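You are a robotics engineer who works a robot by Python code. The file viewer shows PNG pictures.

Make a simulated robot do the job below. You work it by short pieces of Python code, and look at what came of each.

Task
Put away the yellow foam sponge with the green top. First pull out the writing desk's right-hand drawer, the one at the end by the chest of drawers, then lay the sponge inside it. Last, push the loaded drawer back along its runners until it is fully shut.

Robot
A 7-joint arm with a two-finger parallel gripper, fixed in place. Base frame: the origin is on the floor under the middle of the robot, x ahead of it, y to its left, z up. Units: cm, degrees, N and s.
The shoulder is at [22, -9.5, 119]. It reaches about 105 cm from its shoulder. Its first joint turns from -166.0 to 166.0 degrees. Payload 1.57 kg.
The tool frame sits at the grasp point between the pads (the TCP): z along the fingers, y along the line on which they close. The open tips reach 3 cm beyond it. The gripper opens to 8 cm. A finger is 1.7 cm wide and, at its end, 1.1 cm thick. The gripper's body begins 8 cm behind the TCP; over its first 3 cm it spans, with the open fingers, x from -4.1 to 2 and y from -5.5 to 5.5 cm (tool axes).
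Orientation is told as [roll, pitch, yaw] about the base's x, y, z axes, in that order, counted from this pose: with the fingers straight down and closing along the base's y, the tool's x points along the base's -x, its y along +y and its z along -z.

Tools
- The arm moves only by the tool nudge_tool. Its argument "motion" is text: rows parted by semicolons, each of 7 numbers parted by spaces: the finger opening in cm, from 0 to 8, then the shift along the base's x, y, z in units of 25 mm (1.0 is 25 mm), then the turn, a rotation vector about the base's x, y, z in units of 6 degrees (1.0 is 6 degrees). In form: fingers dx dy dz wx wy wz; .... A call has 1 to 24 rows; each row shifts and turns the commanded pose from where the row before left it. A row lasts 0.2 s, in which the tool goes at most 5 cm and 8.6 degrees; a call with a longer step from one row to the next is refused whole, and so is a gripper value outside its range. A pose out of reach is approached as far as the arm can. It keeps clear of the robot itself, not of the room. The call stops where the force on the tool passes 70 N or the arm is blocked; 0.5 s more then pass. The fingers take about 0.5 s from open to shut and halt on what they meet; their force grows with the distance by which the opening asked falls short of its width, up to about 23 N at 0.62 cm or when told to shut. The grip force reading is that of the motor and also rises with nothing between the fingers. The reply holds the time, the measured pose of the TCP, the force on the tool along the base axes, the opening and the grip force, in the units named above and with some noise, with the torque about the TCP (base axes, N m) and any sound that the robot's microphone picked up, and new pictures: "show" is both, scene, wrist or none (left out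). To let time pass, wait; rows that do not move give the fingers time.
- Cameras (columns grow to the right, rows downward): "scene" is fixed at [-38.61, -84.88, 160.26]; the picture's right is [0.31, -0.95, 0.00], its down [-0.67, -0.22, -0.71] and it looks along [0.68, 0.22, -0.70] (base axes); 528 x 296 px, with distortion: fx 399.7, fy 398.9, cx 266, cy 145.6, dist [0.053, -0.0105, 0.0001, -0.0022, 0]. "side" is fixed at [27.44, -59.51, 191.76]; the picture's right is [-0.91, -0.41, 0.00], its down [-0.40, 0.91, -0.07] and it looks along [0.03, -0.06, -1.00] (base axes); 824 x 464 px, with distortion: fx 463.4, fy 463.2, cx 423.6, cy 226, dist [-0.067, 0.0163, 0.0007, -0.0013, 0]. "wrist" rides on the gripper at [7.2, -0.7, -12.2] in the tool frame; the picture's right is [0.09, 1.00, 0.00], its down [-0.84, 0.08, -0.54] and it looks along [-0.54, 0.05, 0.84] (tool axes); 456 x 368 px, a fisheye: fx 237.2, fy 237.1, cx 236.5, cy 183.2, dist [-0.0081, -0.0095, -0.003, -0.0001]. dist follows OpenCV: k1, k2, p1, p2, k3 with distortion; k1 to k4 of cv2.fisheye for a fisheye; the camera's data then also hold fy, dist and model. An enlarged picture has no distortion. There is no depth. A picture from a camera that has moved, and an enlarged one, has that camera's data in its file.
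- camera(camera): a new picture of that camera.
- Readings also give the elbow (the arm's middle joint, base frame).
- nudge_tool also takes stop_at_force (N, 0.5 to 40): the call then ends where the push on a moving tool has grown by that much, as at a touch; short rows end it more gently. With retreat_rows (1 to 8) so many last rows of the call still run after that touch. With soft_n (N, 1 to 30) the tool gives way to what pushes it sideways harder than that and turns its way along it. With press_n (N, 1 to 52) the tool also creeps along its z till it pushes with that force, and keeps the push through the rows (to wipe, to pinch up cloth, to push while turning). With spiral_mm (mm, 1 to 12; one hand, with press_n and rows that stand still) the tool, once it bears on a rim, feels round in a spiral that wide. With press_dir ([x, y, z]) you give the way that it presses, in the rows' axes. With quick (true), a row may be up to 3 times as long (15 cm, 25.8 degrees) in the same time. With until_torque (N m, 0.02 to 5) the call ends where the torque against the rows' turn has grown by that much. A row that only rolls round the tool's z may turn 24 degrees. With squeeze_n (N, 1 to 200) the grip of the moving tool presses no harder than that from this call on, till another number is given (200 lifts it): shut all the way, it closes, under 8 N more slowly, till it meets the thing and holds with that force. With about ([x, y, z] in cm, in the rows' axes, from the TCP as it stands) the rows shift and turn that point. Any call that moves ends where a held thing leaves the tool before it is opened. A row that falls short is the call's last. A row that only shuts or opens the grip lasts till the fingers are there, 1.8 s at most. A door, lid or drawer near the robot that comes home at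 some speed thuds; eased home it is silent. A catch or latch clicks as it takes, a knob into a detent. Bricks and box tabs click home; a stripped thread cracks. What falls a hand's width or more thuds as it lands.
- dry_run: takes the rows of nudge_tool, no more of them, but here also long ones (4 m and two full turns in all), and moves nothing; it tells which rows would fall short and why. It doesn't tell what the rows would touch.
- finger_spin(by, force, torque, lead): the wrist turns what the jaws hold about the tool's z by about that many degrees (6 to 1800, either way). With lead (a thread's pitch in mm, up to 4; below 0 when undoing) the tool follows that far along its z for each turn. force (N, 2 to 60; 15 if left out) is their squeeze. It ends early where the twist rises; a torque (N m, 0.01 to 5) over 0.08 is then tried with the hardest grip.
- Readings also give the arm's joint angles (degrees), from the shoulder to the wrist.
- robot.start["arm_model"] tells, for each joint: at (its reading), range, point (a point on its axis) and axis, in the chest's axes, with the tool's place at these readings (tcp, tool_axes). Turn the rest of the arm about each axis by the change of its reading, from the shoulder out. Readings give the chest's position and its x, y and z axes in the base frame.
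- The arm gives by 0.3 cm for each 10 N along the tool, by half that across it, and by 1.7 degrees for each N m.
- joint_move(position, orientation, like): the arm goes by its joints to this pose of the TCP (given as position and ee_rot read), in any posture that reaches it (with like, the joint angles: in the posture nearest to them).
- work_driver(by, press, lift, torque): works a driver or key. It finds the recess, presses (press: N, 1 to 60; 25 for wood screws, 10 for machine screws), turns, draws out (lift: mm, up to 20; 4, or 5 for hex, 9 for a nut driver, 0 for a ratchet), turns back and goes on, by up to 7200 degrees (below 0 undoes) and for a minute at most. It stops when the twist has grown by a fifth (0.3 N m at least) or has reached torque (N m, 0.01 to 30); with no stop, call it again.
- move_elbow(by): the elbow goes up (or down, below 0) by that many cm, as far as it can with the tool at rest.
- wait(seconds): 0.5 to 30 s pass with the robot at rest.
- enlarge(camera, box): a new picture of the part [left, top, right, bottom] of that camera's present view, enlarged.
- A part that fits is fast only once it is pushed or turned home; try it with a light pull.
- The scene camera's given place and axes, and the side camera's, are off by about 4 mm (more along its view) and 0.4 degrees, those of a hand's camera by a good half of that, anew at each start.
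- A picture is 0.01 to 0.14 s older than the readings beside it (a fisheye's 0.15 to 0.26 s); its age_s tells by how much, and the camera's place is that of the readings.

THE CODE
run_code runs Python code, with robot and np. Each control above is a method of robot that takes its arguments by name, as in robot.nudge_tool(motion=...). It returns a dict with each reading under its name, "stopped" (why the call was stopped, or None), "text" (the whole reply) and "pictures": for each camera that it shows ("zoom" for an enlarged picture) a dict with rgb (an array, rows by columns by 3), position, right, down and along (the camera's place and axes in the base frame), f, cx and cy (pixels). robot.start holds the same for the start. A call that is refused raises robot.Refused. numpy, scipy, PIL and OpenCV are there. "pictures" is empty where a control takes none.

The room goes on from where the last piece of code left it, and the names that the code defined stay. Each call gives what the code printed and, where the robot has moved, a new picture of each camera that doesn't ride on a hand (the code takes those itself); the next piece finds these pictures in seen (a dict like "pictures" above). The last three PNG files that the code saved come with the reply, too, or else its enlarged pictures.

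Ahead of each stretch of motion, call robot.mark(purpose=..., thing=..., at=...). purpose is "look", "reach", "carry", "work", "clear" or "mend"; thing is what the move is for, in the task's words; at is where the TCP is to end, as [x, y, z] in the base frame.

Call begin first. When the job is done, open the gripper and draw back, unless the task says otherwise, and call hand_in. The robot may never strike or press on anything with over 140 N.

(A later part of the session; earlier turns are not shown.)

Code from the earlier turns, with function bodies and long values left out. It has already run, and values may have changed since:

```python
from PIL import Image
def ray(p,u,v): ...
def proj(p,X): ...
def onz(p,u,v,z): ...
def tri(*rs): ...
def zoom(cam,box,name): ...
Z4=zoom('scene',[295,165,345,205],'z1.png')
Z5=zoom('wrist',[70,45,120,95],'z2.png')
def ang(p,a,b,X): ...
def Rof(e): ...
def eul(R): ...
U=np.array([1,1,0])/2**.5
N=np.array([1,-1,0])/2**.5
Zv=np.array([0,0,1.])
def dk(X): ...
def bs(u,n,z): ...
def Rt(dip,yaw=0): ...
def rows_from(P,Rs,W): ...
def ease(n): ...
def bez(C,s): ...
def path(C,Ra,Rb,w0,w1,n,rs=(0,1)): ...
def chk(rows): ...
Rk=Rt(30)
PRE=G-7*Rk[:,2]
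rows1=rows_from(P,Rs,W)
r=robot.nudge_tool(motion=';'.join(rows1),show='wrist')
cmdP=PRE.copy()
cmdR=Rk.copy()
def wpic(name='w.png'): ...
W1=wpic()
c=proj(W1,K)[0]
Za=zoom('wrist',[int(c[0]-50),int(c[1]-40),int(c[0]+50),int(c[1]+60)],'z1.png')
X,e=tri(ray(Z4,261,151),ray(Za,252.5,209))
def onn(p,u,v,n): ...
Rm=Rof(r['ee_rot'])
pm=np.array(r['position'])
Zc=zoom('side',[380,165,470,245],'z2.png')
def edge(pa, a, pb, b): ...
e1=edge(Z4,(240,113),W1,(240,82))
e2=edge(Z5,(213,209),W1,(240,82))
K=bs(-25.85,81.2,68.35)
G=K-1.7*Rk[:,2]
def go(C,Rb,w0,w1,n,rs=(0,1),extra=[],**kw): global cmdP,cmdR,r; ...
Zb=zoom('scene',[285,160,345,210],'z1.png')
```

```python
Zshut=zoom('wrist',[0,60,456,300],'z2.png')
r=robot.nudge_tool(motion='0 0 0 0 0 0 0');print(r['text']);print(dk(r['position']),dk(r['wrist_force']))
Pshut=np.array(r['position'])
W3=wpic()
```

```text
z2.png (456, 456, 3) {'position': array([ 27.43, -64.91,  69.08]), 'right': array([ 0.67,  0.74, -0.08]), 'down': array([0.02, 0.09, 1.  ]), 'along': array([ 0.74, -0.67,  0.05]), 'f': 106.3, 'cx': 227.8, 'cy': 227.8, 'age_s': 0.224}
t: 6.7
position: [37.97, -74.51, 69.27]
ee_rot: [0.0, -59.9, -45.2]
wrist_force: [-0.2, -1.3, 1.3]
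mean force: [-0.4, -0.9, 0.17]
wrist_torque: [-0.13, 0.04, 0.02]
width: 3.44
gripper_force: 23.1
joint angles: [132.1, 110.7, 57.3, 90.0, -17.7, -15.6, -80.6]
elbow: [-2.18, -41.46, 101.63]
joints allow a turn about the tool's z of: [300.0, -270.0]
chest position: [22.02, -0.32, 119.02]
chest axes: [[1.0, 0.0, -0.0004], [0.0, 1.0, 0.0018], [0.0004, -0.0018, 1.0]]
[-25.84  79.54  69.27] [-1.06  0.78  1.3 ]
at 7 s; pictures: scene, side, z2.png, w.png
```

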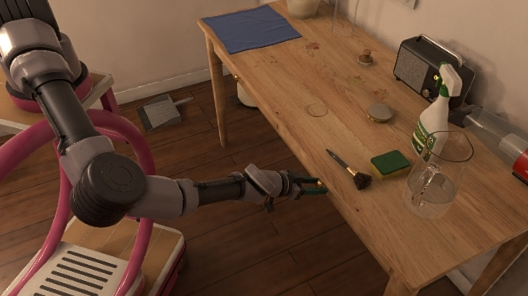

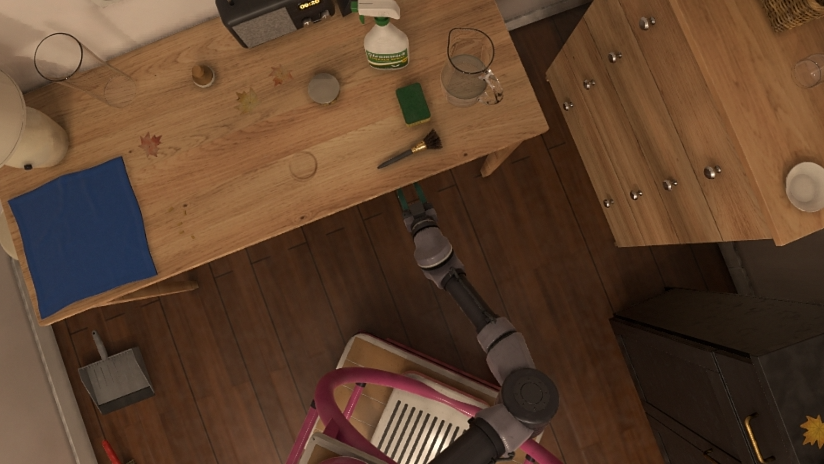

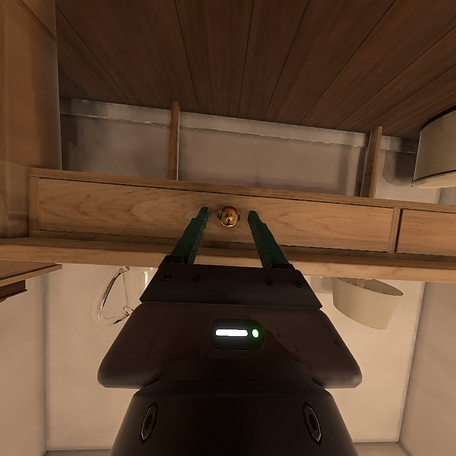

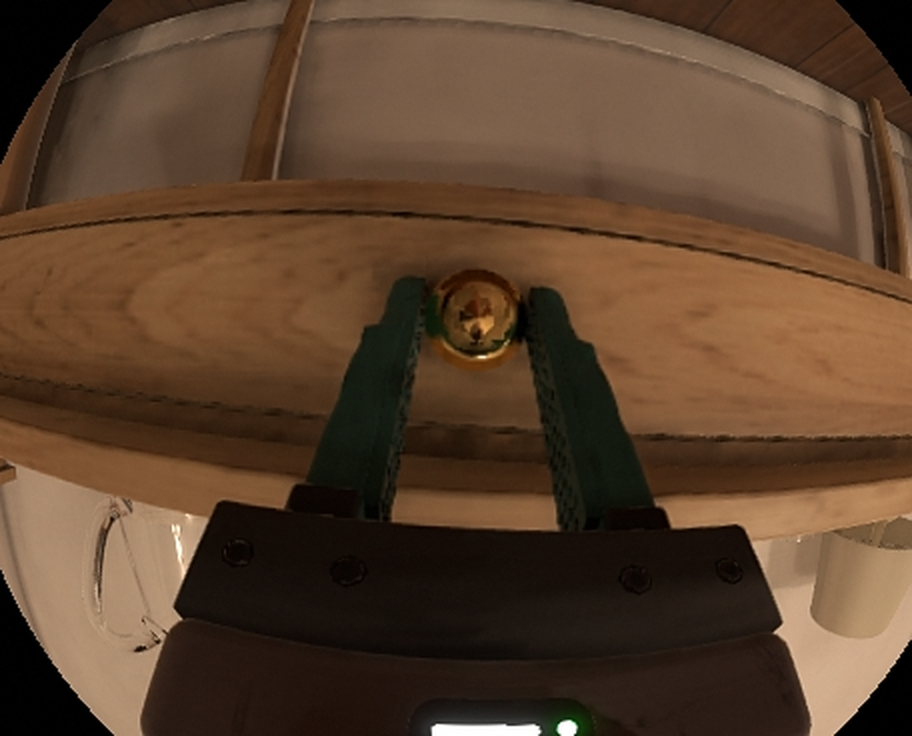

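```python
T=cmdP-21*N
robot.mark(purpose='work',thing="writing desk's right-hand drawer",at=[float(a) for a in T])
go([T],Rk,0,0,18,soft_n=6)
W4=wpic()
Zd=zoom('side',[280,70,560,290],'z1.png')
```

```text
(18, np.float64(1.5411392295960804), np.float64(0.0))
t: 10.7
position: [23.49, -59.85, 69.24]
ee_rot: [-0.3, -60.1, -44.9]
wrist_force: [6.7, -11.8, -0.2]
wrist_torque: [-0.12, 0.0, -0.05]
width: 3.45
gripper_force: 23.4
joint angles: [160.6, 108.7, 46.5, 108.9, -37.6, -11.6, -77.9]
elbow: [-14.97, -25.57, 102.53]
joints allow a turn about the tool's z of: [0.0, -270.0]
chest position: [22.02, -0.31, 119.02]
chest axes: [[1.0, 0.0, -0.0004], [0.0, 1.0, 0.0018], [0.0004, -0.0018, 1.0]]
desk coords [-25.71  58.93  69.24] force [-3.61 13.08 -0.2 ]
z1.png (460, 824, 3) {'position': array([ 27.44, -59.51, 191.76]), 'right': array([-0.91, -0.41,  0.  ]), 'down': array([-0.4 ,  0.91, -0.07]), 'along': array([ 0.03, -0.06, -1.  ]), 'f': 956.3, 'cx': 419.0, 'cy': 326.7, 'age_s': 0.032}
at 11 s; pictures: scene, side, w.png, z1.png
```

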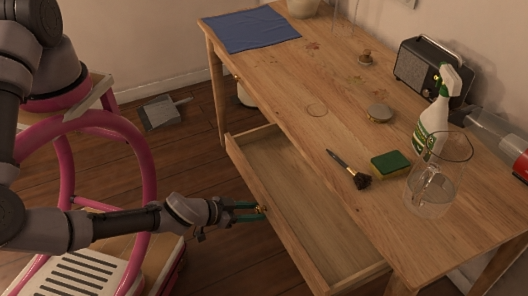

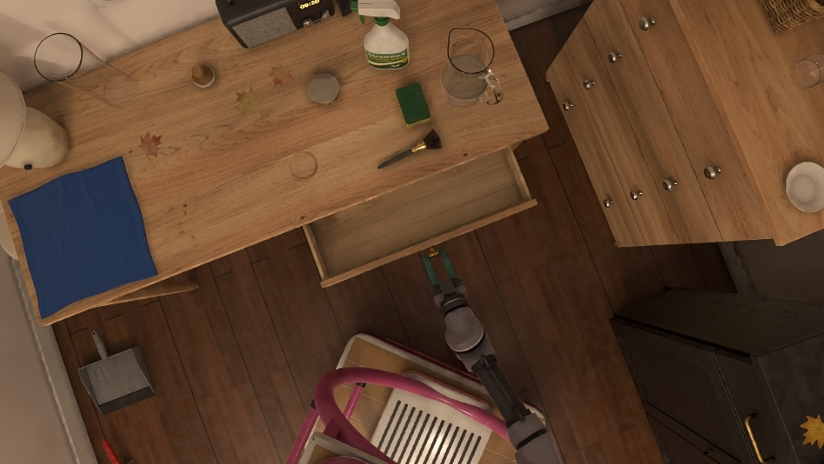

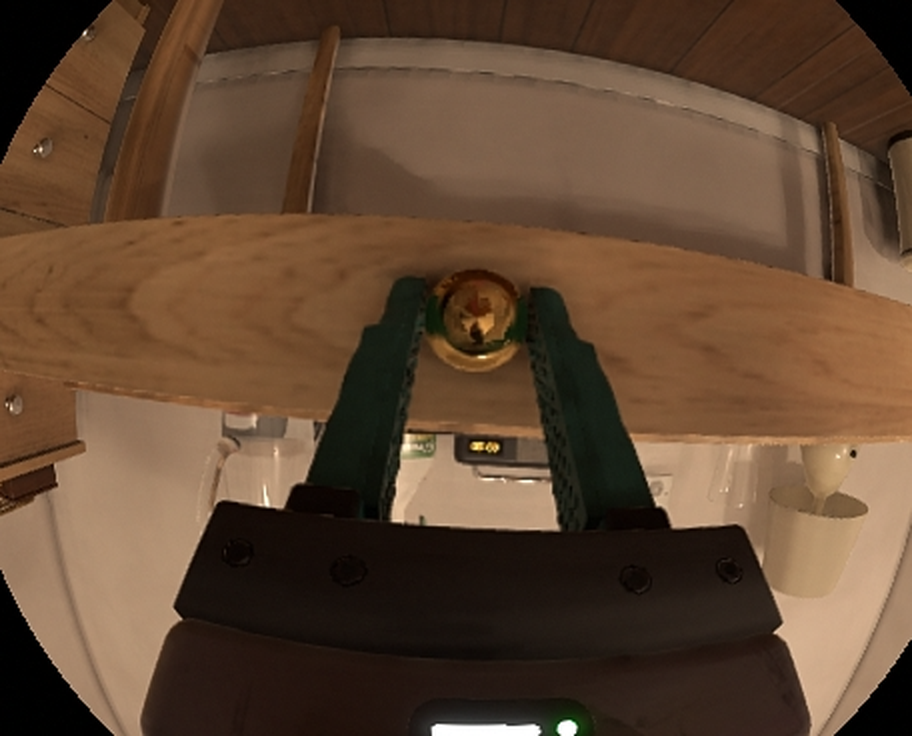

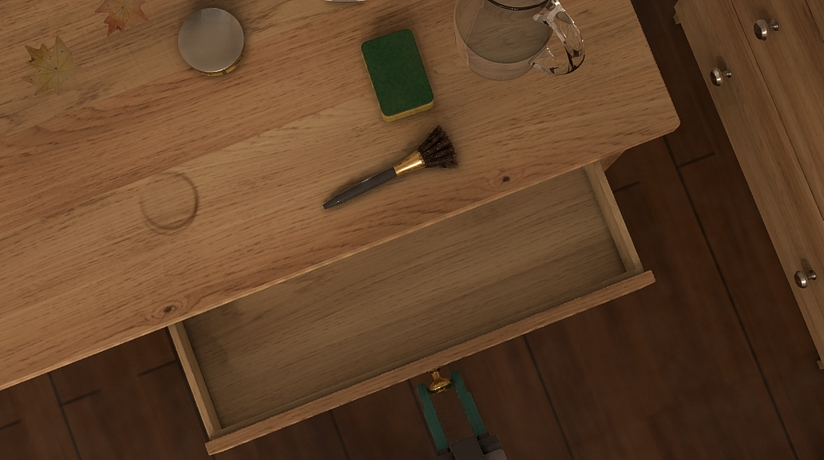

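```python
for q in [(209,455),(206,443),(654,281),(650,270),(167,325),(183,321),(584,166),(600,161)]:
    print(q,dk(onz(Zd,*q,72.4)))
Ze=zoom('scene',[215,110,310,175],'z1.png')
Zf=zoom('side',[290,210,380,295],'z2.png')
Zg=zoom('side',[385,75,445,130],'z3.png')
cmdP=np.array(r['position']);cmdR=Rof(r['ee_rot'])
Rs_=Rt(60,-2.5)
SC=np.array([45.0,-93.85,76.6])
SP=SC-2.4*Rs_[:,2]
PS=SP-8*Rs_[:,2]
print(dk(SP),dk(PS))
C=[cmdP-5*N+9*Zv,bs(-29,66,92),PS]
P,Rs,W=path([cmdP]+C,cmdR,Rs_,8,8,16,(0.1,1))
for p,R in zip(P,Rs): print(dk(p+3*R[:,2]),dk(p+R@np.array([7.2,-.7,-12.2])))
rows=rows_from(P,Rs,W);print(chk(rows))
print(robot.dry_run(motion=';'.join(rows+rows_from([PS,SP],[Rs_,Rs_],[8,8])))['text'])
```

```text
(209, 455) [ 4.52 63.31 72.4 ]
(206, 443) [ 4.36 64.84 72.4 ]
(654, 281) [-55.09  63.56  72.4 ]
(650, 270) [-55.14  65.03  72.4 ]
(167, 325) [ 3.83 80.36 72.4 ]
(183, 321) [ 1.78 80.11 72.4 ]
(584, 166) [-52.32  80.31  72.4 ]
(600, 161) [-54.44  80.18  72.4 ]
z1.png (296, 528, 3) {'position': array([-38.61, -84.88, 160.26]), 'right': array([ 0.31, -0.95,  0.  ]), 'down': array([-0.67, -0.22, -0.71]), 'along': array([ 0.68,  0.22, -0.7 ]), 'f': 1817.9, 'cx': 279.6, 'cy': 162.2, 'age_s': 0.048}
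z2.png (460, 824, 3) {'position': array([ 27.44, -59.51, 191.76]), 'right': array([-0.91, -0.41,  0.  ]), 'down': array([-0.4 ,  0.91, -0.07]), 'along': array([ 0.03, -0.06, -1.  ]), 'f': 2492.5, 'cx': 890.6, 'cy': 86.4, 'age_s': 0.032}
z3.png (460, 824, 3) {'position': array([ 27.44, -59.51, 191.76]), 'right': array([-0.91, -0.41,  0.  ]), 'down': array([-0.4 ,  0.91, -0.07]), 'along': array([ 0.03, -0.06, -1.  ]), 'f': 3811.6, 'cx': 482.7, 'cy': 1252.5, 'age_s': 0.032}
[-34.49  96.98  78.68] [-34.32  92.99  85.61]
[-25.72  61.53  67.74] [-26.37  44.76  69.08]
[-25.73  61.14  68.54] [-26.38  44.37  69.88]
[-25.77  60.72  69.74] [-26.42  43.95  71.08]
[-25.88  60.43  71.27] [-26.51  43.68  72.86]
[-26.07  60.43  73.06] [-26.66  43.75  75.26]
[-26.38  60.91  75.06] [-26.92  44.33  77.95]
[-26.81  61.98  77.17] [-27.3   45.55  80.8 ]
[-27.38  63.72  79.24] [-27.8   47.48  83.64]
[-28.06  66.15  81.14] [-28.44  50.13  86.32]
[-28.86  69.22  82.73] [-29.18  53.48  88.67]
[-29.73  72.85  83.9 ] [-30.01  57.4   90.58]
[-30.66  76.87  84.6 ] [-30.89  61.73  91.96]
[-31.59  81.07  84.82] [-31.78  66.25  92.8 ]
[-32.47  85.21  84.63] [-32.63  70.7   93.15]
[-33.27  89.02  84.15] [-33.4   74.78  93.12]
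[-33.92  92.21  83.54] [-34.03  78.19  92.87]
[-34.38  94.49  83.01] [-34.48  80.63  92.57]
(16, np.float64(4.410134599703278), np.float64(2.7674423571232696))
every row is in reach
at 11 s; pictures: scene, side, z1.png, z2.png, z3.png
```

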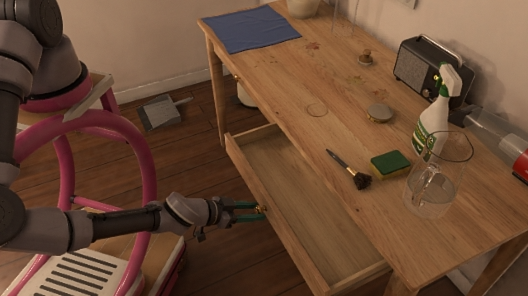

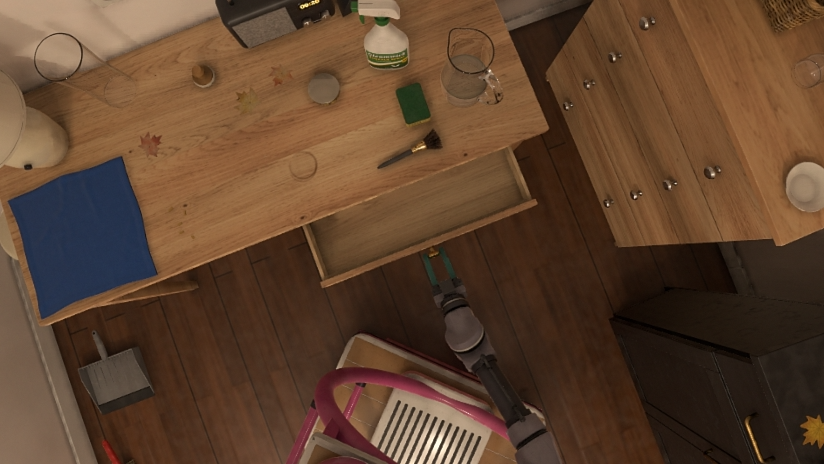

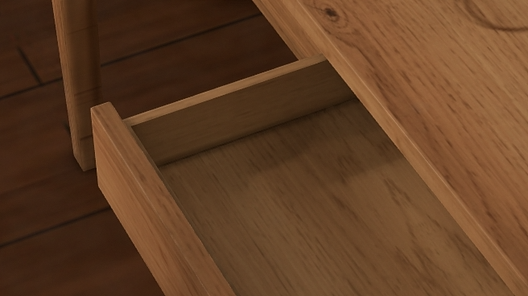

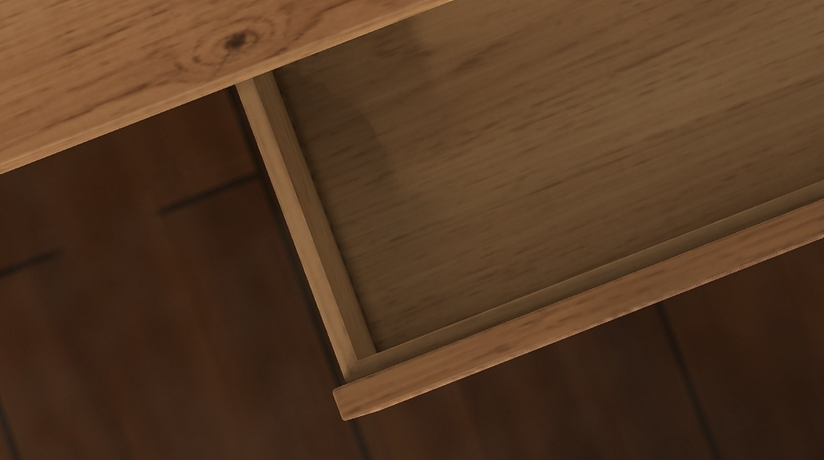

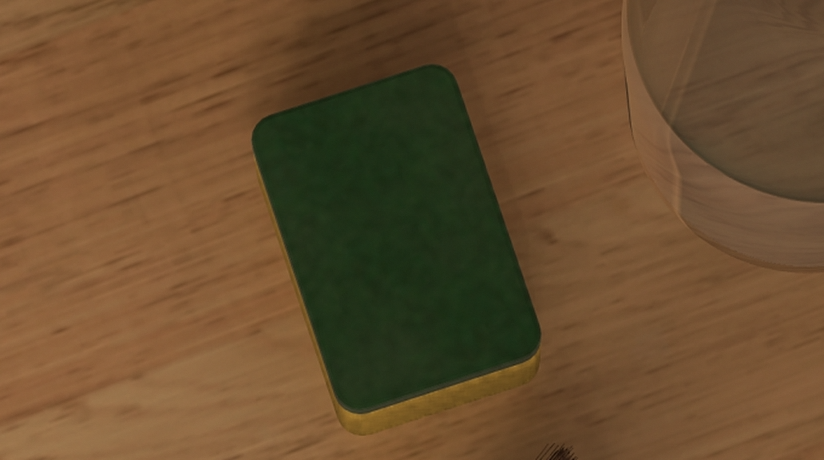

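```python
def onu(p,u,v,uu):
    o,d=ray(p,u,v);return o+d*(uu-o@U)/(d@U)
X,e=tri(ray(Ze,91,108),ray(Zf,344,421));print('front corner',dk(X),e)
for uu in (2.0,2.5,2.9):
    print(uu,[dk(onu(Ze,*q,uu)) for q in [(131,127),(327,60),(160,167),(355,98)]])
cs=[dk(onz(Zg,*q,78.3)) for q in [(247,122),(448,58),(546,353),(343,418)]];print(cs,np.mean(cs,0))
d=cs[0]+cs[1]-cs[2]-cs[3];print('yaw',np.degrees(np.arctan2(d[0],d[1])))
robot.mark(purpose='clear',thing="knob of the writing desk's right-hand drawer",at=[float(a) for a in cmdP])
r=robot.nudge_tool(motion='8 0 0 0 0 0 0');print(r['text']);print(dk(r['position']),dk(r['wrist_force']))
```

```text
front corner [ 4.54 63.76 71.32] [0.49, 0.49]
2.0 [array([ 2.  , 66.28, 70.5 ]), array([ 2.  , 82.22, 70.52]), array([ 2.  , 68.31, 65.54]), array([ 2.  , 84.77, 65.62])]
2.5 [array([ 2.5 , 66.46, 69.99]), array([ 2.5 , 82.5 , 70.02]), array([ 2.5 , 68.51, 65.01]), array([ 2.5 , 85.06, 65.09])]
2.9 [array([ 2.9 , 66.61, 69.59]), array([ 2.9 , 82.72, 69.62]), array([ 2.9 , 68.67, 64.59]), array([ 2.9 , 85.29, 64.66])]
[array([-31.09, 103.2 ,  78.3 ]), array([-37.51, 102.86,  78.3 ]), array([-36.99,  93.25,  78.3 ]), array([-30.54,  93.59,  78.3 ])] [-34.03  98.22  78.3 ]
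yaw -3.183335786766575
t: 12.1
position: [23.51, -59.86, 69.23]
ee_rot: [-0.2, -60.1, -44.9]
wrist_force: [0.8, 0.1, -0.7]
mean force: [0.15, -0.84, 0.04]
wrist_torque: [0.01, 0.01, 0.02]
width: 7.97
gripper_force: 0.0
joint angles: [160.5, 108.7, 46.4, 108.9, -37.6, -11.6, -77.8]
elbow: [-14.9, -25.66, 102.75]
joints allow a turn about the tool's z of: [0.0, -270.0]
chest position: [22.1, -0.18, 118.98]
chest axes: [[1.0, 0.0, -0.0003], [0.0, 1.0, 0.0013], [0.0003, -0.0013, 1.0]]
[-25.7   58.95  69.23] [ 0.64  0.49 -0.7 ]
at 12 s; pictures: scene, side
```

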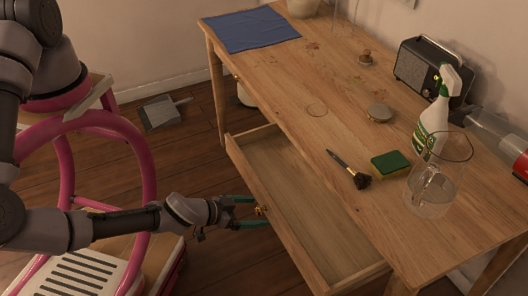

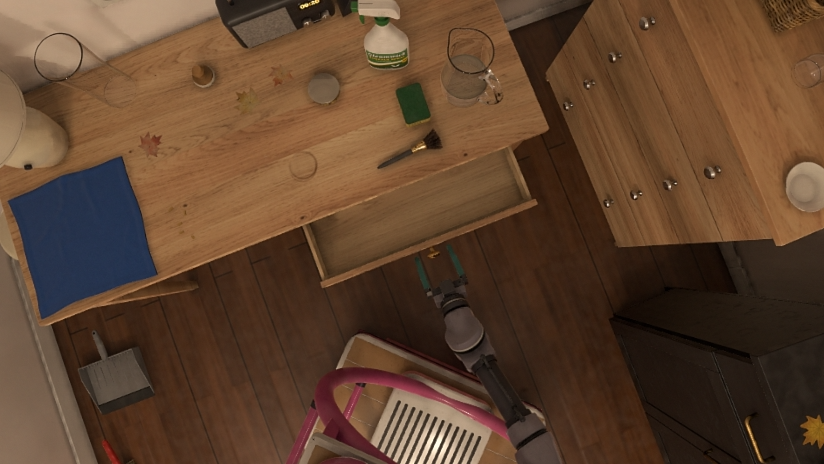

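```python
Popen=np.array(r['position'])
cmdP=np.array(r['position']);cmdR=Rof(r['ee_rot'])
Rs_=Rt(60,-3.1)
SC=bs(-34.3,97.8,76.7)
SP=SC-2.4*Rs_[:,2]
PS=SP-6.5*Rs_[:,2]
robot.mark(purpose='reach',thing="yellow foam sponge with the green top",at=[float(a) for a in SP])
go([cmdP-5*N+9*Zv,bs(-30,68,93),PS],Rs_,8,8,17,(0.1,1))
W5=wpic()
c=proj(W5,SC)[0];print(c)
Zh=zoom('wrist',[int(c[0]-100),int(c[1]-80),int(c[0]+100),int(c[1]+120)],'z1.png')
Zi=zoom('side',[350,40,510,170],'z2.png')
```

```text
(17, np.float64(4.057142105287909), np.float64(2.6172793660593436))
t: 16.0
position: [41.77, -89.88, 84.36]
ee_rot: [0.1, -29.8, -48.1]
wrist_force: [-0.1, -0.8, 0.1]
wrist_torque: [0.01, -0.04, 0.02]
width: 7.97
gripper_force: 0.1
joint angles: [87.4, 73.1, 14.2, 62.5, 6.2, 24.7, -55.0]
elbow: [24.98, -52.26, 127.77]
joints allow a turn about the tool's z of: [270.0, -150.0]
chest position: [22.04, -0.34, 118.87]
chest axes: [[1.0, 0.0, -0.0006], [0.0, 1.0, 0.0023], [0.0006, -0.0023, 1.0]]
desk coords [-34.02  93.09  84.36] force [-0.64  0.49  0.1 ]
[237.47 126.9 ]
z1.png (456, 456, 3) {'position': array([ 32.92, -81.32,  91.45]), 'right': array([ 0.69,  0.73, -0.04]), 'down': array([ 0.36, -0.29,  0.89]), 'along': array([ 0.63, -0.62, -0.46]), 'f': 440.1, 'cx': 226.4, 'cy': 320.5, 'age_s': 0.223}
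z2.png (460, 824, 3) {'position': array([ 27.44, -59.51, 191.76]), 'right': array([-0.91, -0.41,  0.  ]), 'down': array([-0.4 ,  0.91, -0.07]), 'along': array([ 0.03, -0.06, -1.  ]), 'f': 1606.4, 'cx': 388.7, 'cy': 654.2, 'age_s': 0.031}
at 16 s; pictures: scene, side, w.png, z1.png, z2.png
```

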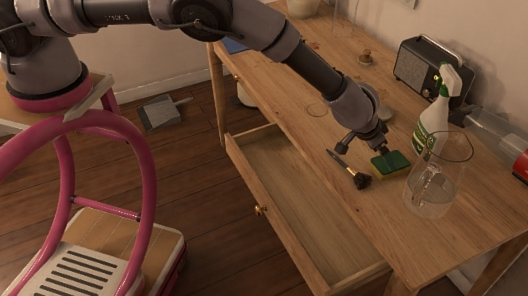

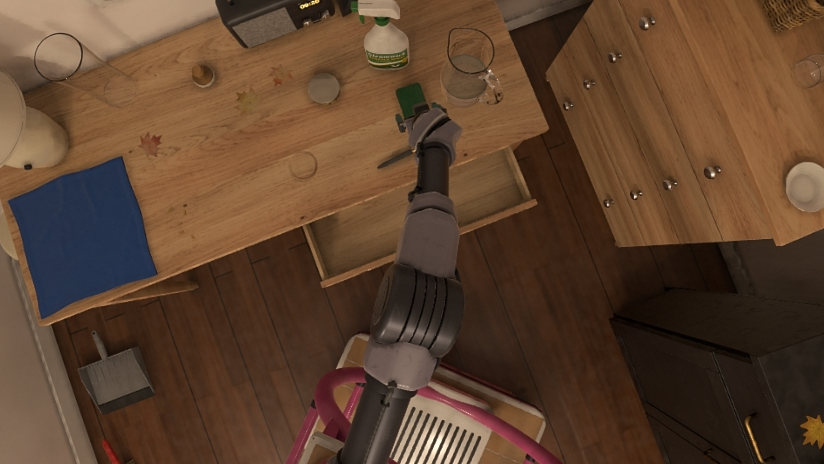

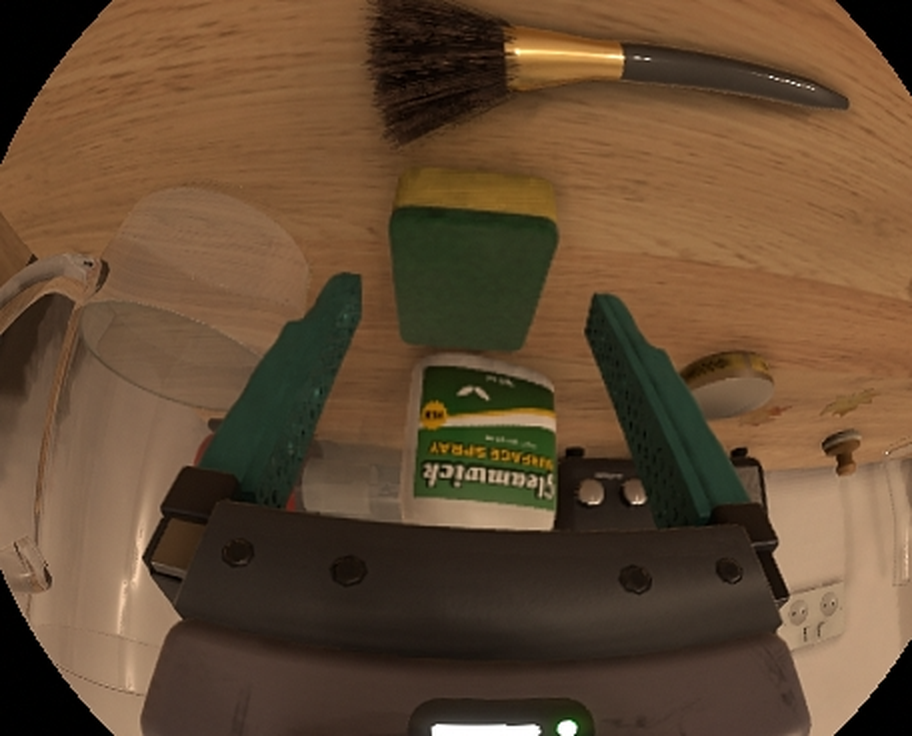

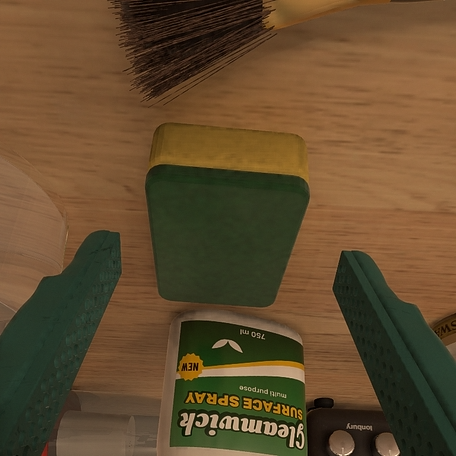

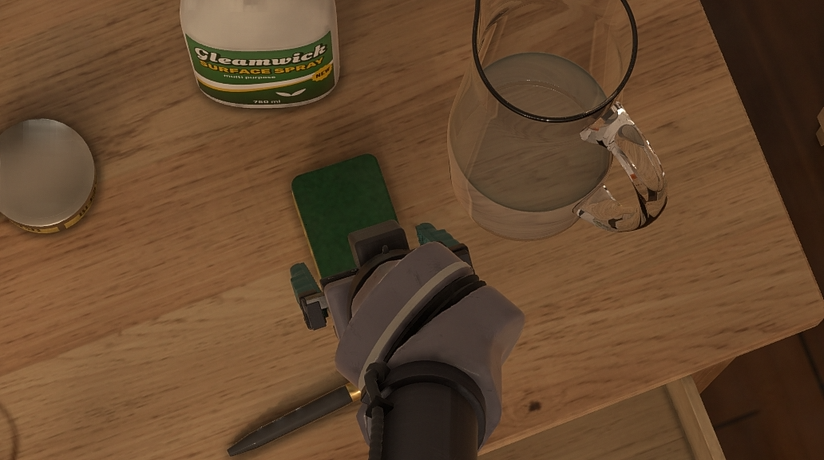

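```python
for z in (78.0,78.3,78.6):
    cs=[dk(onz(Zh,*q,z)) for q in [(274,308),(158,299),(145,171),(312,185)]];print(z,cs,np.mean(cs,0))
    d=cs[0]+cs[1]-cs[2]-cs[3];print('yaw',np.degrees(np.arctan2(d[0],d[1])))
print([dk(onn(Zh,*q,n)) for q,n in [((154,122),92.9),((307,135),93.2)]])
print('bulge',dk(onz(Zi,523,320,101)),dk(onz(Zi,435,243,101)),'finger base',dk(onz(Zi,470,255,92)))
print('rim',[dk(onz(Zi,*q,96)) for q in [(473,35),(500,98),(555,122),(636,45)]],'wall',dk(onz(Zi,448,140,82)),'handle',dk(onz(Zi,630,230,83)))
```

```text
78.0 [array([-31.15, 104.78,  78.  ]), array([-38.37, 104.42,  78.  ]), array([-37.76,  93.98,  78.  ]), array([-30.9 ,  94.25,  78.  ])] [-34.54  99.36  78.  ]
yaw -2.3643291000632294
78.3 [array([-31.22, 104.25,  78.3 ]), array([-38.28, 103.9 ,  78.3 ]), array([-37.68,  93.69,  78.3 ]), array([-30.97,  93.95,  78.3 ])] [-34.54  98.95  78.3 ]
yaw -2.364329100063208
78.6 [array([-31.29, 103.71,  78.6 ]), array([-38.18, 103.37,  78.6 ]), array([-37.6,  93.4,  78.6]), array([-31.05,  93.65,  78.6 ])] [-34.53  98.53  78.6 ]
yaw -2.364329100063238
[array([-37.45,  92.9 ,  76.42]), array([-31.24,  93.2 ,  76.32])]
bulge [-38.95  82.22 101.  ] [-35.86  88.24 101.  ] finger base [-38.96  89.38  92.  ]
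rim [array([-43.46, 101.  ,  96.  ]), array([-43.57,  96.71,  96.  ]), array([-46.15,  94.1 ,  96.  ]), array([-52.55,  96.81,  96.  ])] wall [-42.13 100.37  82.  ] handle [-51.37  89.56  83.  ]
at 16 s; pictures: none, as the robot has not moved
```

```python
SP=bs(-34.5,96.85,79.65)
Rs_=Rt(60,-2.9)
cmdP=np.array(r['position']);cmdR=Rof(r['ee_rot'])
robot.mark(purpose='reach',thing="yellow foam sponge with the green top",at=[float(a) for a in SP])
go([SP-2.5*Rs_[:,2],SP],Rs_,8,8,6)
if np.linalg.norm(r['wrist_force'])<3 and not r['stopped']:
    r=robot.nudge_tool(motion='0 0 0 0 0 0 0',squeeze_n=8);print(r['text'])
W6=wpic()
Zj=zoom('scene',[340,120,450,200],'z1.png')
```

```text
(6, np.float64(1.3503409985999832), np.float64(0.056974731241138825))
t: 17.5
position: [44.13, -92.8, 79.6]
ee_rot: [0.1, -29.9, -48.1]
wrist_force: [1.2, 0.3, -0.2]
wrist_torque: [-0.01, 0.01, -0.03]
width: 7.97
gripper_force: 0.1
joint angles: [83.6, 83.3, 12.0, 45.9, 4.4, 31.3, -54.6]
elbow: [27.79, -52.81, 120.19]
joints allow a turn about the tool's z of: [260.0, -140.0]
chest position: [22.04, -0.35, 118.87]
chest axes: [[1.0, 0.0, -0.0007], [0.0, 1.0, 0.0023], [0.0007, -0.0023, 1.0]]
desk coords [-34.41  96.82  79.6 ] force [ 1.06  0.64 -0.2 ]
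t: 20.6
position: [44.15, -92.78, 79.6]
ee_rot: [-0.1, -30.0, -47.8]
wrist_force: [-0.5, 0.2, 0.7]
mean force: [0.2, 0.13, 0.26]
wrist_torque: [-0.02, -0.01, -0.02]
width: 5.24
gripper_force: 5.1
joint angles: [83.6, 83.2, 12.0, 46.2, 4.4, 30.8, -54.5]
elbow: [27.56, -52.67, 120.29]
joints allow a turn about the tool's z of: [260.0, -140.0]
chest position: [22.04, -0.34, 118.87]
chest axes: [[1.0, 0.0, -0.0007], [0.0, 1.0, 0.0022], [0.0007, -0.0022, 1.0]]
z1.png (296, 528, 3) {'position': array([-38.61, -84.88, 160.26]), 'right': array([ 0.31, -0.95,  0.  ]), 'down': array([-0.67, -0.22, -0.71]), 'along': array([ 0.68,  0.22, -0.7 ]), 'f': 1478.2, 'cx': -210.5, 'cy': 94.8, 'age_s': 0.048}
at 21 s; pictures: scene, side, w.png, z1.png
```

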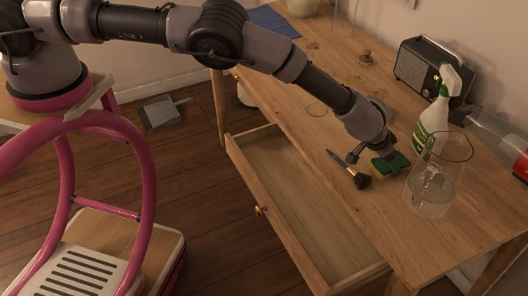

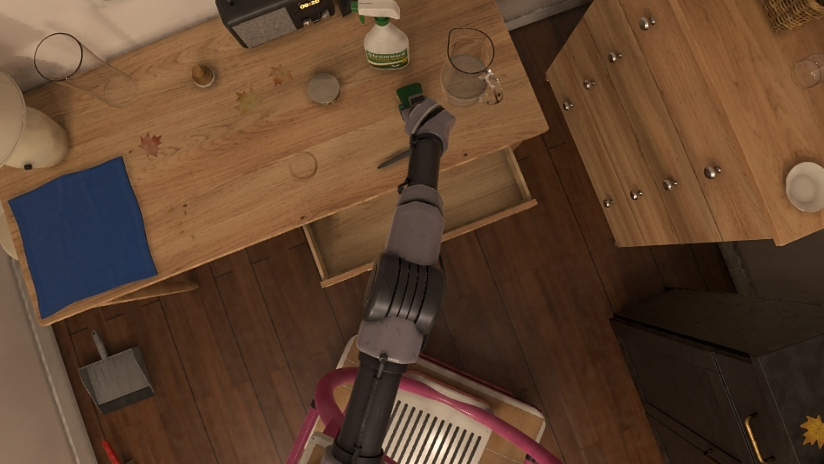

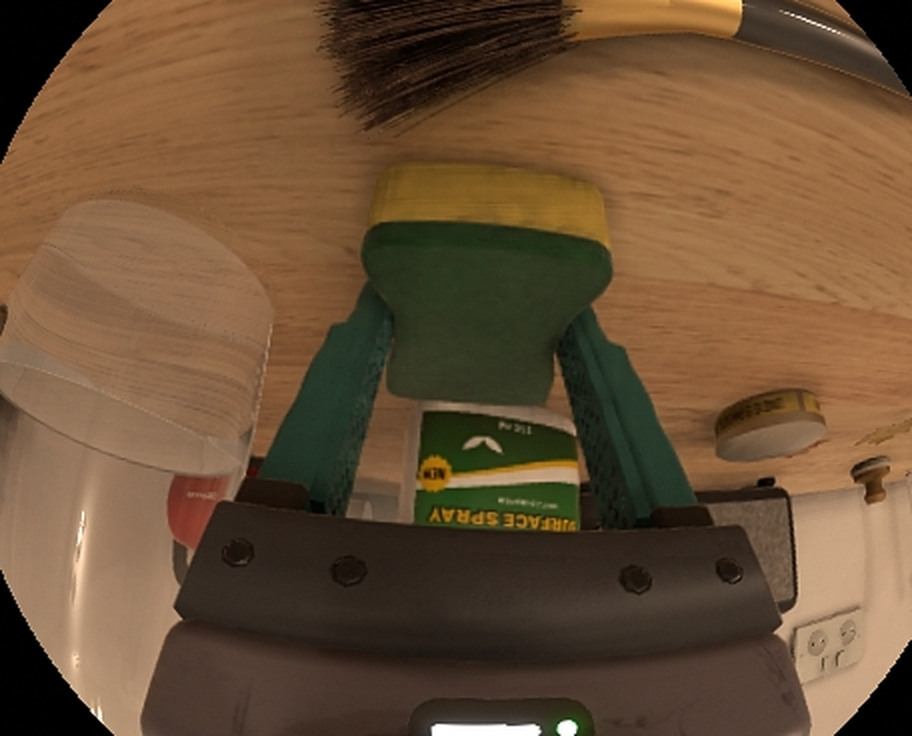

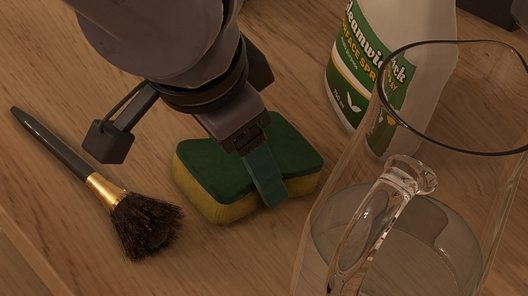

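```python
Rd=Rt(60,0)
OV=bs(-30,71.45,80.5);DN=bs(-30,71.45,69.0)
C=[bs(-34.4,96.0,93),bs(-30,71.45,92),OV]
P,Rs,W=path([cmdP]+C,cmdR,Rd,0,0,16)
for p in P:print(dk(p))
t=robot.dry_run(motion=';'.join(rows_from(P,Rs,W)+rows_from([OV,DN],[Rd,Rd],[0,0])))['text'];print(t)
assert 'every row' in t
robot.mark(purpose='carry',thing="yellow foam sponge with the green top",at=[float(a) for a in DN])
go(C,Rd,0,0,16)
W7=wpic()
Zk=zoom('scene',[240,120,420,260],'z1.png')
```

```text
[-34.5   96.85  79.65]
[-34.48  96.72  80.78]
[-34.42  96.32  82.3 ]
[-34.28  95.5   84.01]
[-34.04  94.15  85.71]
[-33.7   92.22  87.22]
[-33.27  89.77  88.4 ]
[-32.76  86.9   89.15]
[-32.21  83.83  89.39]
[-31.67  80.78  89.13]
[-31.17  77.96  88.4 ]
[-30.74  75.58  87.28]
[-30.41  73.76  85.87]
[-30.19  72.52  84.33]
[-30.06  71.81  82.81]
[-30.01  71.51  81.48]
[-30.    71.45  80.5 ]
every row is in reach
(16, np.float64(3.130199085122223), np.float64(0.2394))
t: 24.4
position: [29.24, -71.76, 80.56]
ee_rot: [-0.2, -30.1, -45.1]
wrist_force: [0.5, -0.5, -0.9]
wrist_torque: [0.0, 0.0, -0.02]
width: 4.4
gripper_force: 6.7
joint angles: [112.7, 66.2, 28.4, 103.6, 4.9, -4.2, -62.0]
elbow: [7.66, -48.41, 133.09]
joints allow a turn about the tool's z of: [320.0, -300.0]
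chest position: [22.02, -0.3, 118.87]
chest axes: [[1.0, 0.0, -0.0005], [0.0, 1.0, 0.002], [0.0005, -0.002, 1.0]]
desk coords [-30.07  71.42  80.56] force [ 0.    0.71 -0.9 ]
z1.png (296, 528, 3) {'position': array([-38.61, -84.88, 160.26]), 'right': array([ 0.31, -0.95,  0.  ]), 'down': array([-0.67, -0.22, -0.71]), 'along': array([ 0.68,  0.22, -0.7 ]), 'f': 847.5, 'cx': 129.1, 'cy': 54.3, 'age_s': 0.038}
at 24 s; pictures: scene, side, w.png, z1.png
```

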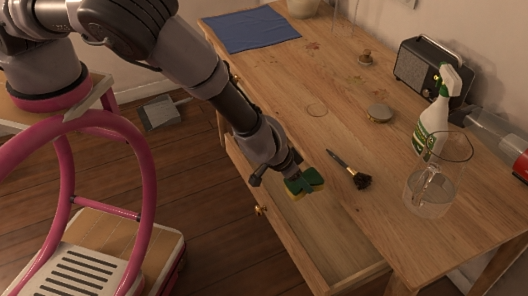

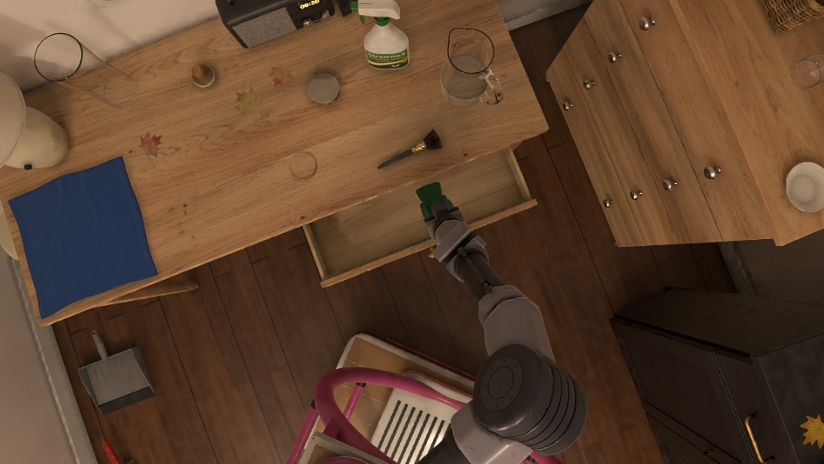

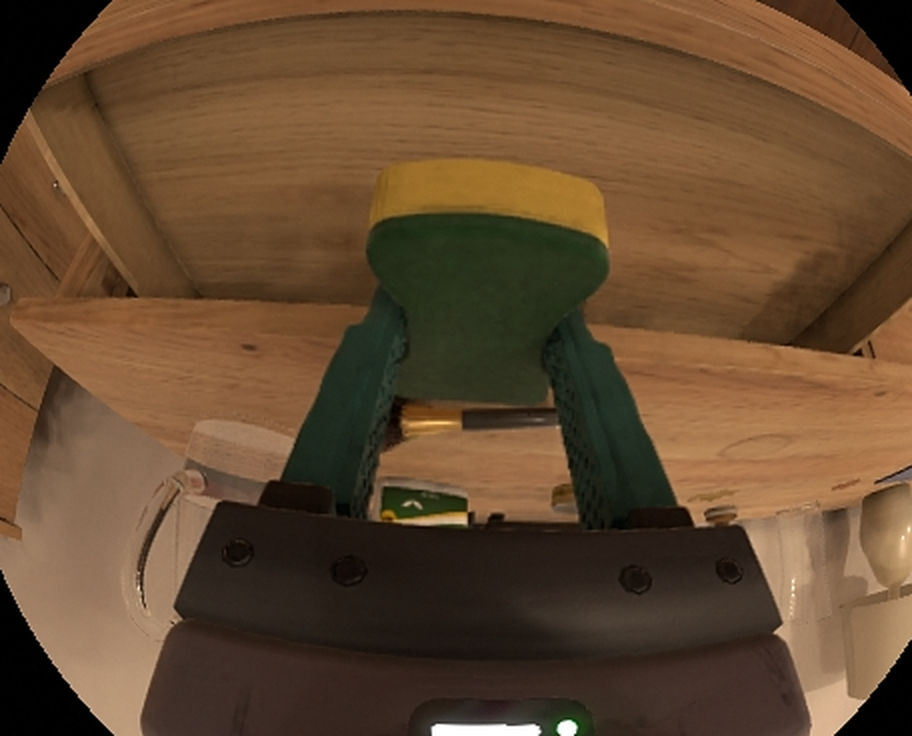

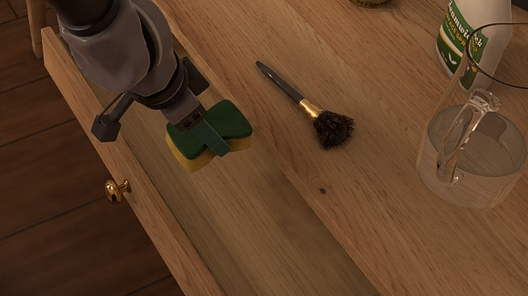

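```python
Zl=zoom('side',[390,150,490,260],'z1.png')
print('far end',dk(onz(seen['side'],428,183,79.5)))
for q,uu in [((90,75),-53.8),((140,188),-53.8),((200,296),-53.8),((790,343),2.3),((908,224),2.3)]:
    print(dk(onu(W7,q[0]/2-.25,q[1]/2-.25,uu)))
print('inner front edge',dk(onz(W7,225,6,72.4)))
```

```text
z1.png (460, 824, 3) {'position': array([ 27.44, -59.51, 191.76]), 'right': array([-0.91, -0.41,  0.  ]), 'down': array([-0.4 ,  0.91, -0.07]), 'along': array([ 0.03, -0.06, -1.  ]), 'f': 1930.3, 'cx': 343.1, 'cy': 317.8, 'age_s': 0.023}
far end [-30.14  77.83  79.5 ]
[-53.8   67.83  65.71]
[-53.8   77.85  65.82]
[-53.8   91.06  66.07]
[ 2.3  90.59 65.86]
[ 2.3  72.01 65.84]
inner front edge [-31.78  64.55  72.4 ]
at 24 s; pictures: z1.png
```

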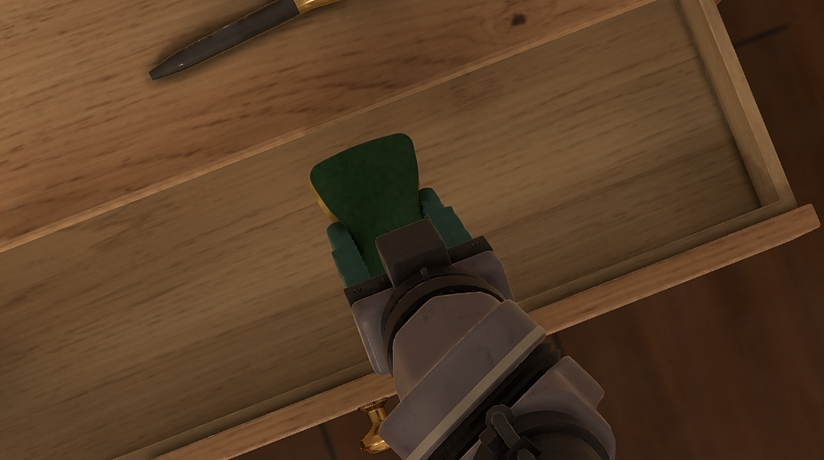

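```python
robot.mark(purpose='carry',thing="yellow foam sponge with the green top",at=[float(a) for a in DN])
go([bs(-30,71.45,70.4)],Rd,0,0,8)
if np.linalg.norm(r['wrist_force'])<2.5 and not r['stopped']:
    go([bs(-30,71.45,68.6)],Rd,0,0,6,stop_at_force=2)
W8=wpic()
Zk=zoom('scene',[240,150,370,250],'z1.png')
```

```text
(8, np.float64(1.64725), np.float64(0.0))
t: 26.5
position: [29.2, -71.66, 70.39]
ee_rot: [0.0, -29.9, -45.0]
wrist_force: [-0.4, -0.5, -0.5]
wrist_torque: [-0.02, 0.0, -0.03]
width: 4.36
gripper_force: 6.4
joint angles: [112.2, 79.0, 27.4, 95.4, 1.5, -8.0, -62.3]
elbow: [7.39, -50.25, 123.69]
joints allow a turn about the tool's z of: [330.0, -280.0]
chest position: [22.02, -0.31, 118.87]
chest axes: [[1.0, 0.0, -0.0005], [0.0, 1.0, 0.002], [0.0005, -0.002, 1.0]]
desk coords [-30.02  71.32  70.39] force [-0.64  0.07 -0.5 ]
(6, np.float64(0.38675000000000004), np.float64(0.0))
t: 28.2
position: [29.14, -71.66, 69.43]
ee_rot: [-0.1, -30.1, -45.0]
wrist_force: [-0.7, -0.6, 1.9]
wrist_torque: [0.0, 0.0, 0.0]
width: 4.42
gripper_force: 7.3
joint angles: [112.2, 80.3, 27.3, 94.3, 1.0, -8.2, -62.3]
elbow: [7.32, -50.27, 122.61]
joints allow a turn about the tool's z of: [330.0, -280.0]
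chest position: [22.02, -0.31, 118.87]
chest axes: [[1.0, 0.0, -0.0005], [0.0, 1.0, 0.002], [0.0005, -0.002, 1.0]]
stopped in row 6: the force on the tool changed by as much as was asked; the commanded pose now lies on the row's line, as far along as the tool got
desk coords [-30.07  71.28  69.43] force [-0.92 -0.07  1.9 ]
z1.png (296, 528, 3) {'position': array([-38.61, -84.88, 160.26]), 'right': array([ 0.31, -0.95,  0.  ]), 'down': array([-0.67, -0.22, -0.71]), 'along': array([ 0.68,  0.22, -0.7 ]), 'f': 1185.0, 'cx': 148.5, 'cy': -13.1, 'age_s': 0.026}
at 28 s; pictures: scene, side, w.png, z1.png
```

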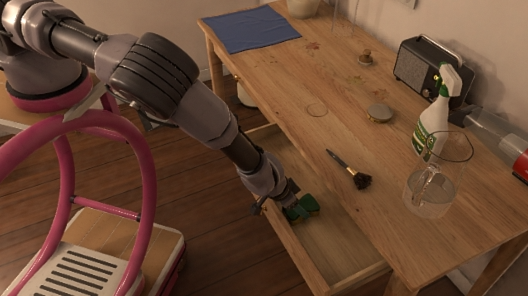

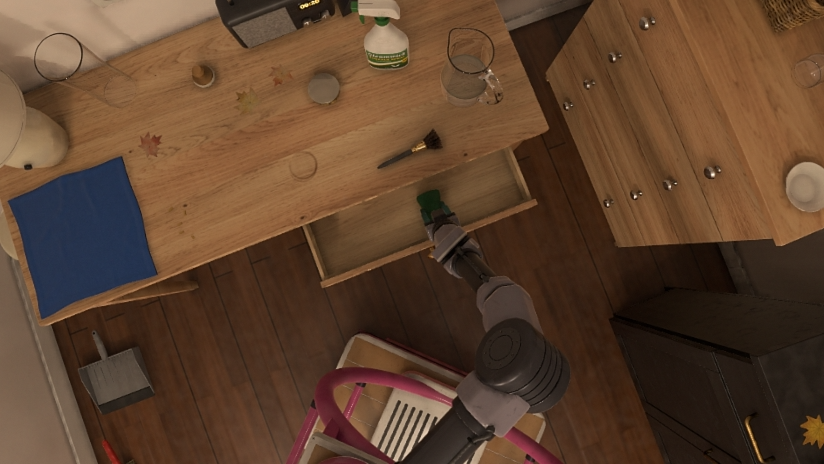

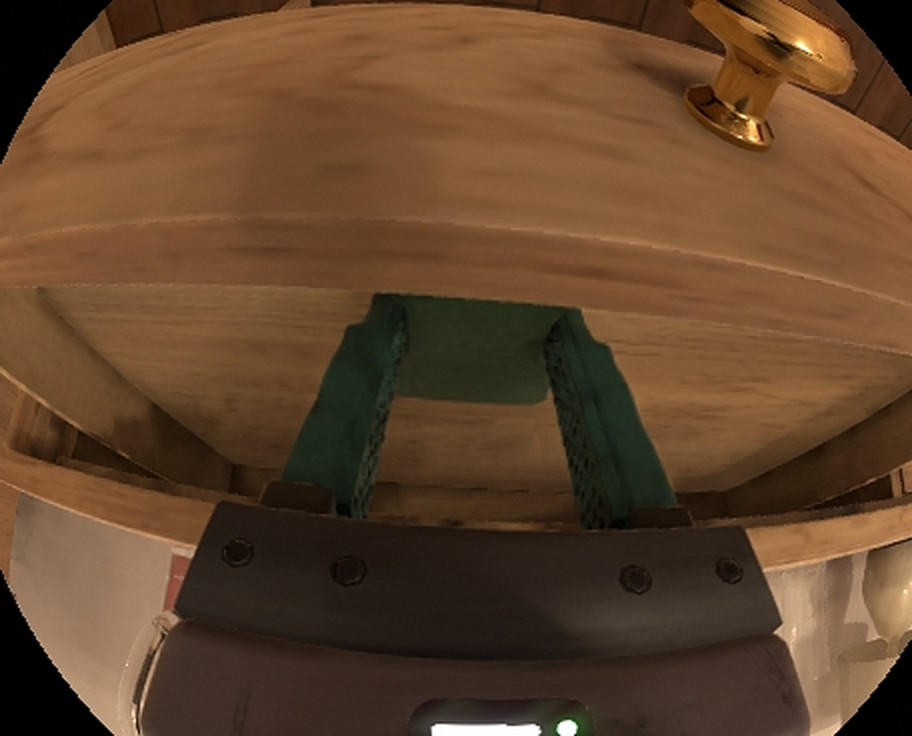

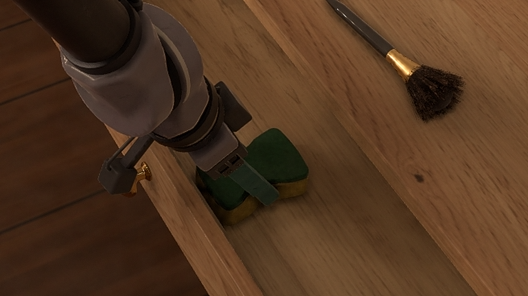

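```python
PP=bs(-25.75,58.2,69.5)
C=[bs(-30,69.8,83),bs(-25.75,54.5,85),PP]
P,Rs,W=path([cmdP]+C,cmdR,Rk,8,8,15,(0.15,0.95))
for p,R in zip(P,Rs): print(dk(p+3*R[:,2]),dk(p+R@np.array([7.2,-.7,-12.2])))
t=robot.dry_run(motion=';'.join(rows_from(P,Rs,W)+rows_from([PP,PP+23*N],[Rk,Rk],[8,8])))['text'];print(t)
assert 'every row' in t
for p,R in zip(P,Rs):
    q=dk(p+3*R[:,2]);assert not(61.2<q[1]<67.5 and q[2]<74.8)
robot.mark(purpose='clear',thing="yellow foam sponge with the green top",at=[float(a) for a in cmdP])
r=robot.nudge_tool(motion='8 0 0 0 0 0 0',squeeze_n=200);print(r['width'],r['wrist_force'])
assert r['width']>7.7
robot.mark(purpose='reach',thing="front of the writing desk's right-hand drawer",at=[float(a) for a in PP])
go(C,Rk,8,8,15,(0.15,0.95))
W9=wpic()
Zl=zoom('side',[360,150,520,290],'z1.png')
```

```text
[-30.07  72.78  66.83] [-30.74  58.93  76.38]
[-30.05  72.6   68.09] [-30.73  58.75  77.63]
[-29.98  72.2   69.8 ] [-30.66  58.34  79.35]
[-29.83  71.47  71.76] [-30.5   57.62  81.3 ]
[-29.57  70.47  73.79] [-30.24  56.27  82.8 ]
[-29.19  69.13  75.63] [-29.87  54.49  83.91]
[-28.71  67.51  77.07] [-29.39  52.44  84.54]
[-28.17  65.74  77.97] [-28.85  50.27  84.57]
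[-27.6   63.99  78.22] [-28.29  48.17  83.93]
[-27.06  62.44  77.8 ] [-27.75  46.32  82.6 ]
[-26.59  61.25  76.75] [-27.29  44.89  80.66]
[-26.22  60.49  75.18] [-26.92  43.95  78.25]
[-25.97  60.17  73.27] [-26.67  43.52  75.59]
[-25.82  60.23  71.27] [-26.52  43.5   72.95]
[-25.76  60.5   69.42] [-26.46  43.74  70.78]
[-25.75  60.8   68.  ] [-26.45  44.03  69.36]
every row is in reach
8.0 [0.2, -0.4, -0.1]
(15, np.float64(2.316233742522546), np.float64(3.297823682369935))
t: 32.4
position: [23.09, -59.41, 69.51]
ee_rot: [-0.4, -59.9, -44.5]
wrist_force: [-0.7, -0.2, 0.0]
wrist_torque: [-0.03, -0.02, 0.02]
width: 8.0
gripper_force: 0.1
joint angles: [160.2, 107.1, 45.3, 109.8, -41.6, -12.8, -72.2]
elbow: [-15.65, -26.34, 103.43]
joints allow a turn about the tool's z of: [0.0, -280.0]
chest position: [21.97, -0.17, 118.91]
chest axes: [[1.0, 0.0, -0.0003], [0.0, 1.0, 0.0014], [0.0003, -0.0014, 1.0]]
desk coords [-25.68  58.34  69.51] force [-0.64 -0.35  0.  ]
z1.png (460, 824, 3) {'position': array([ 27.44, -59.51, 191.76]), 'right': array([-0.91, -0.41,  0.  ]), 'down': array([-0.4 ,  0.91, -0.07]), 'along': array([ 0.03, -0.06, -1.  ]), 'f': 1513.7, 'cx': 357.7, 'cy': 249.7, 'age_s': 0.043}
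at 32 s; pictures: scene, side, w.png, z1.png
```

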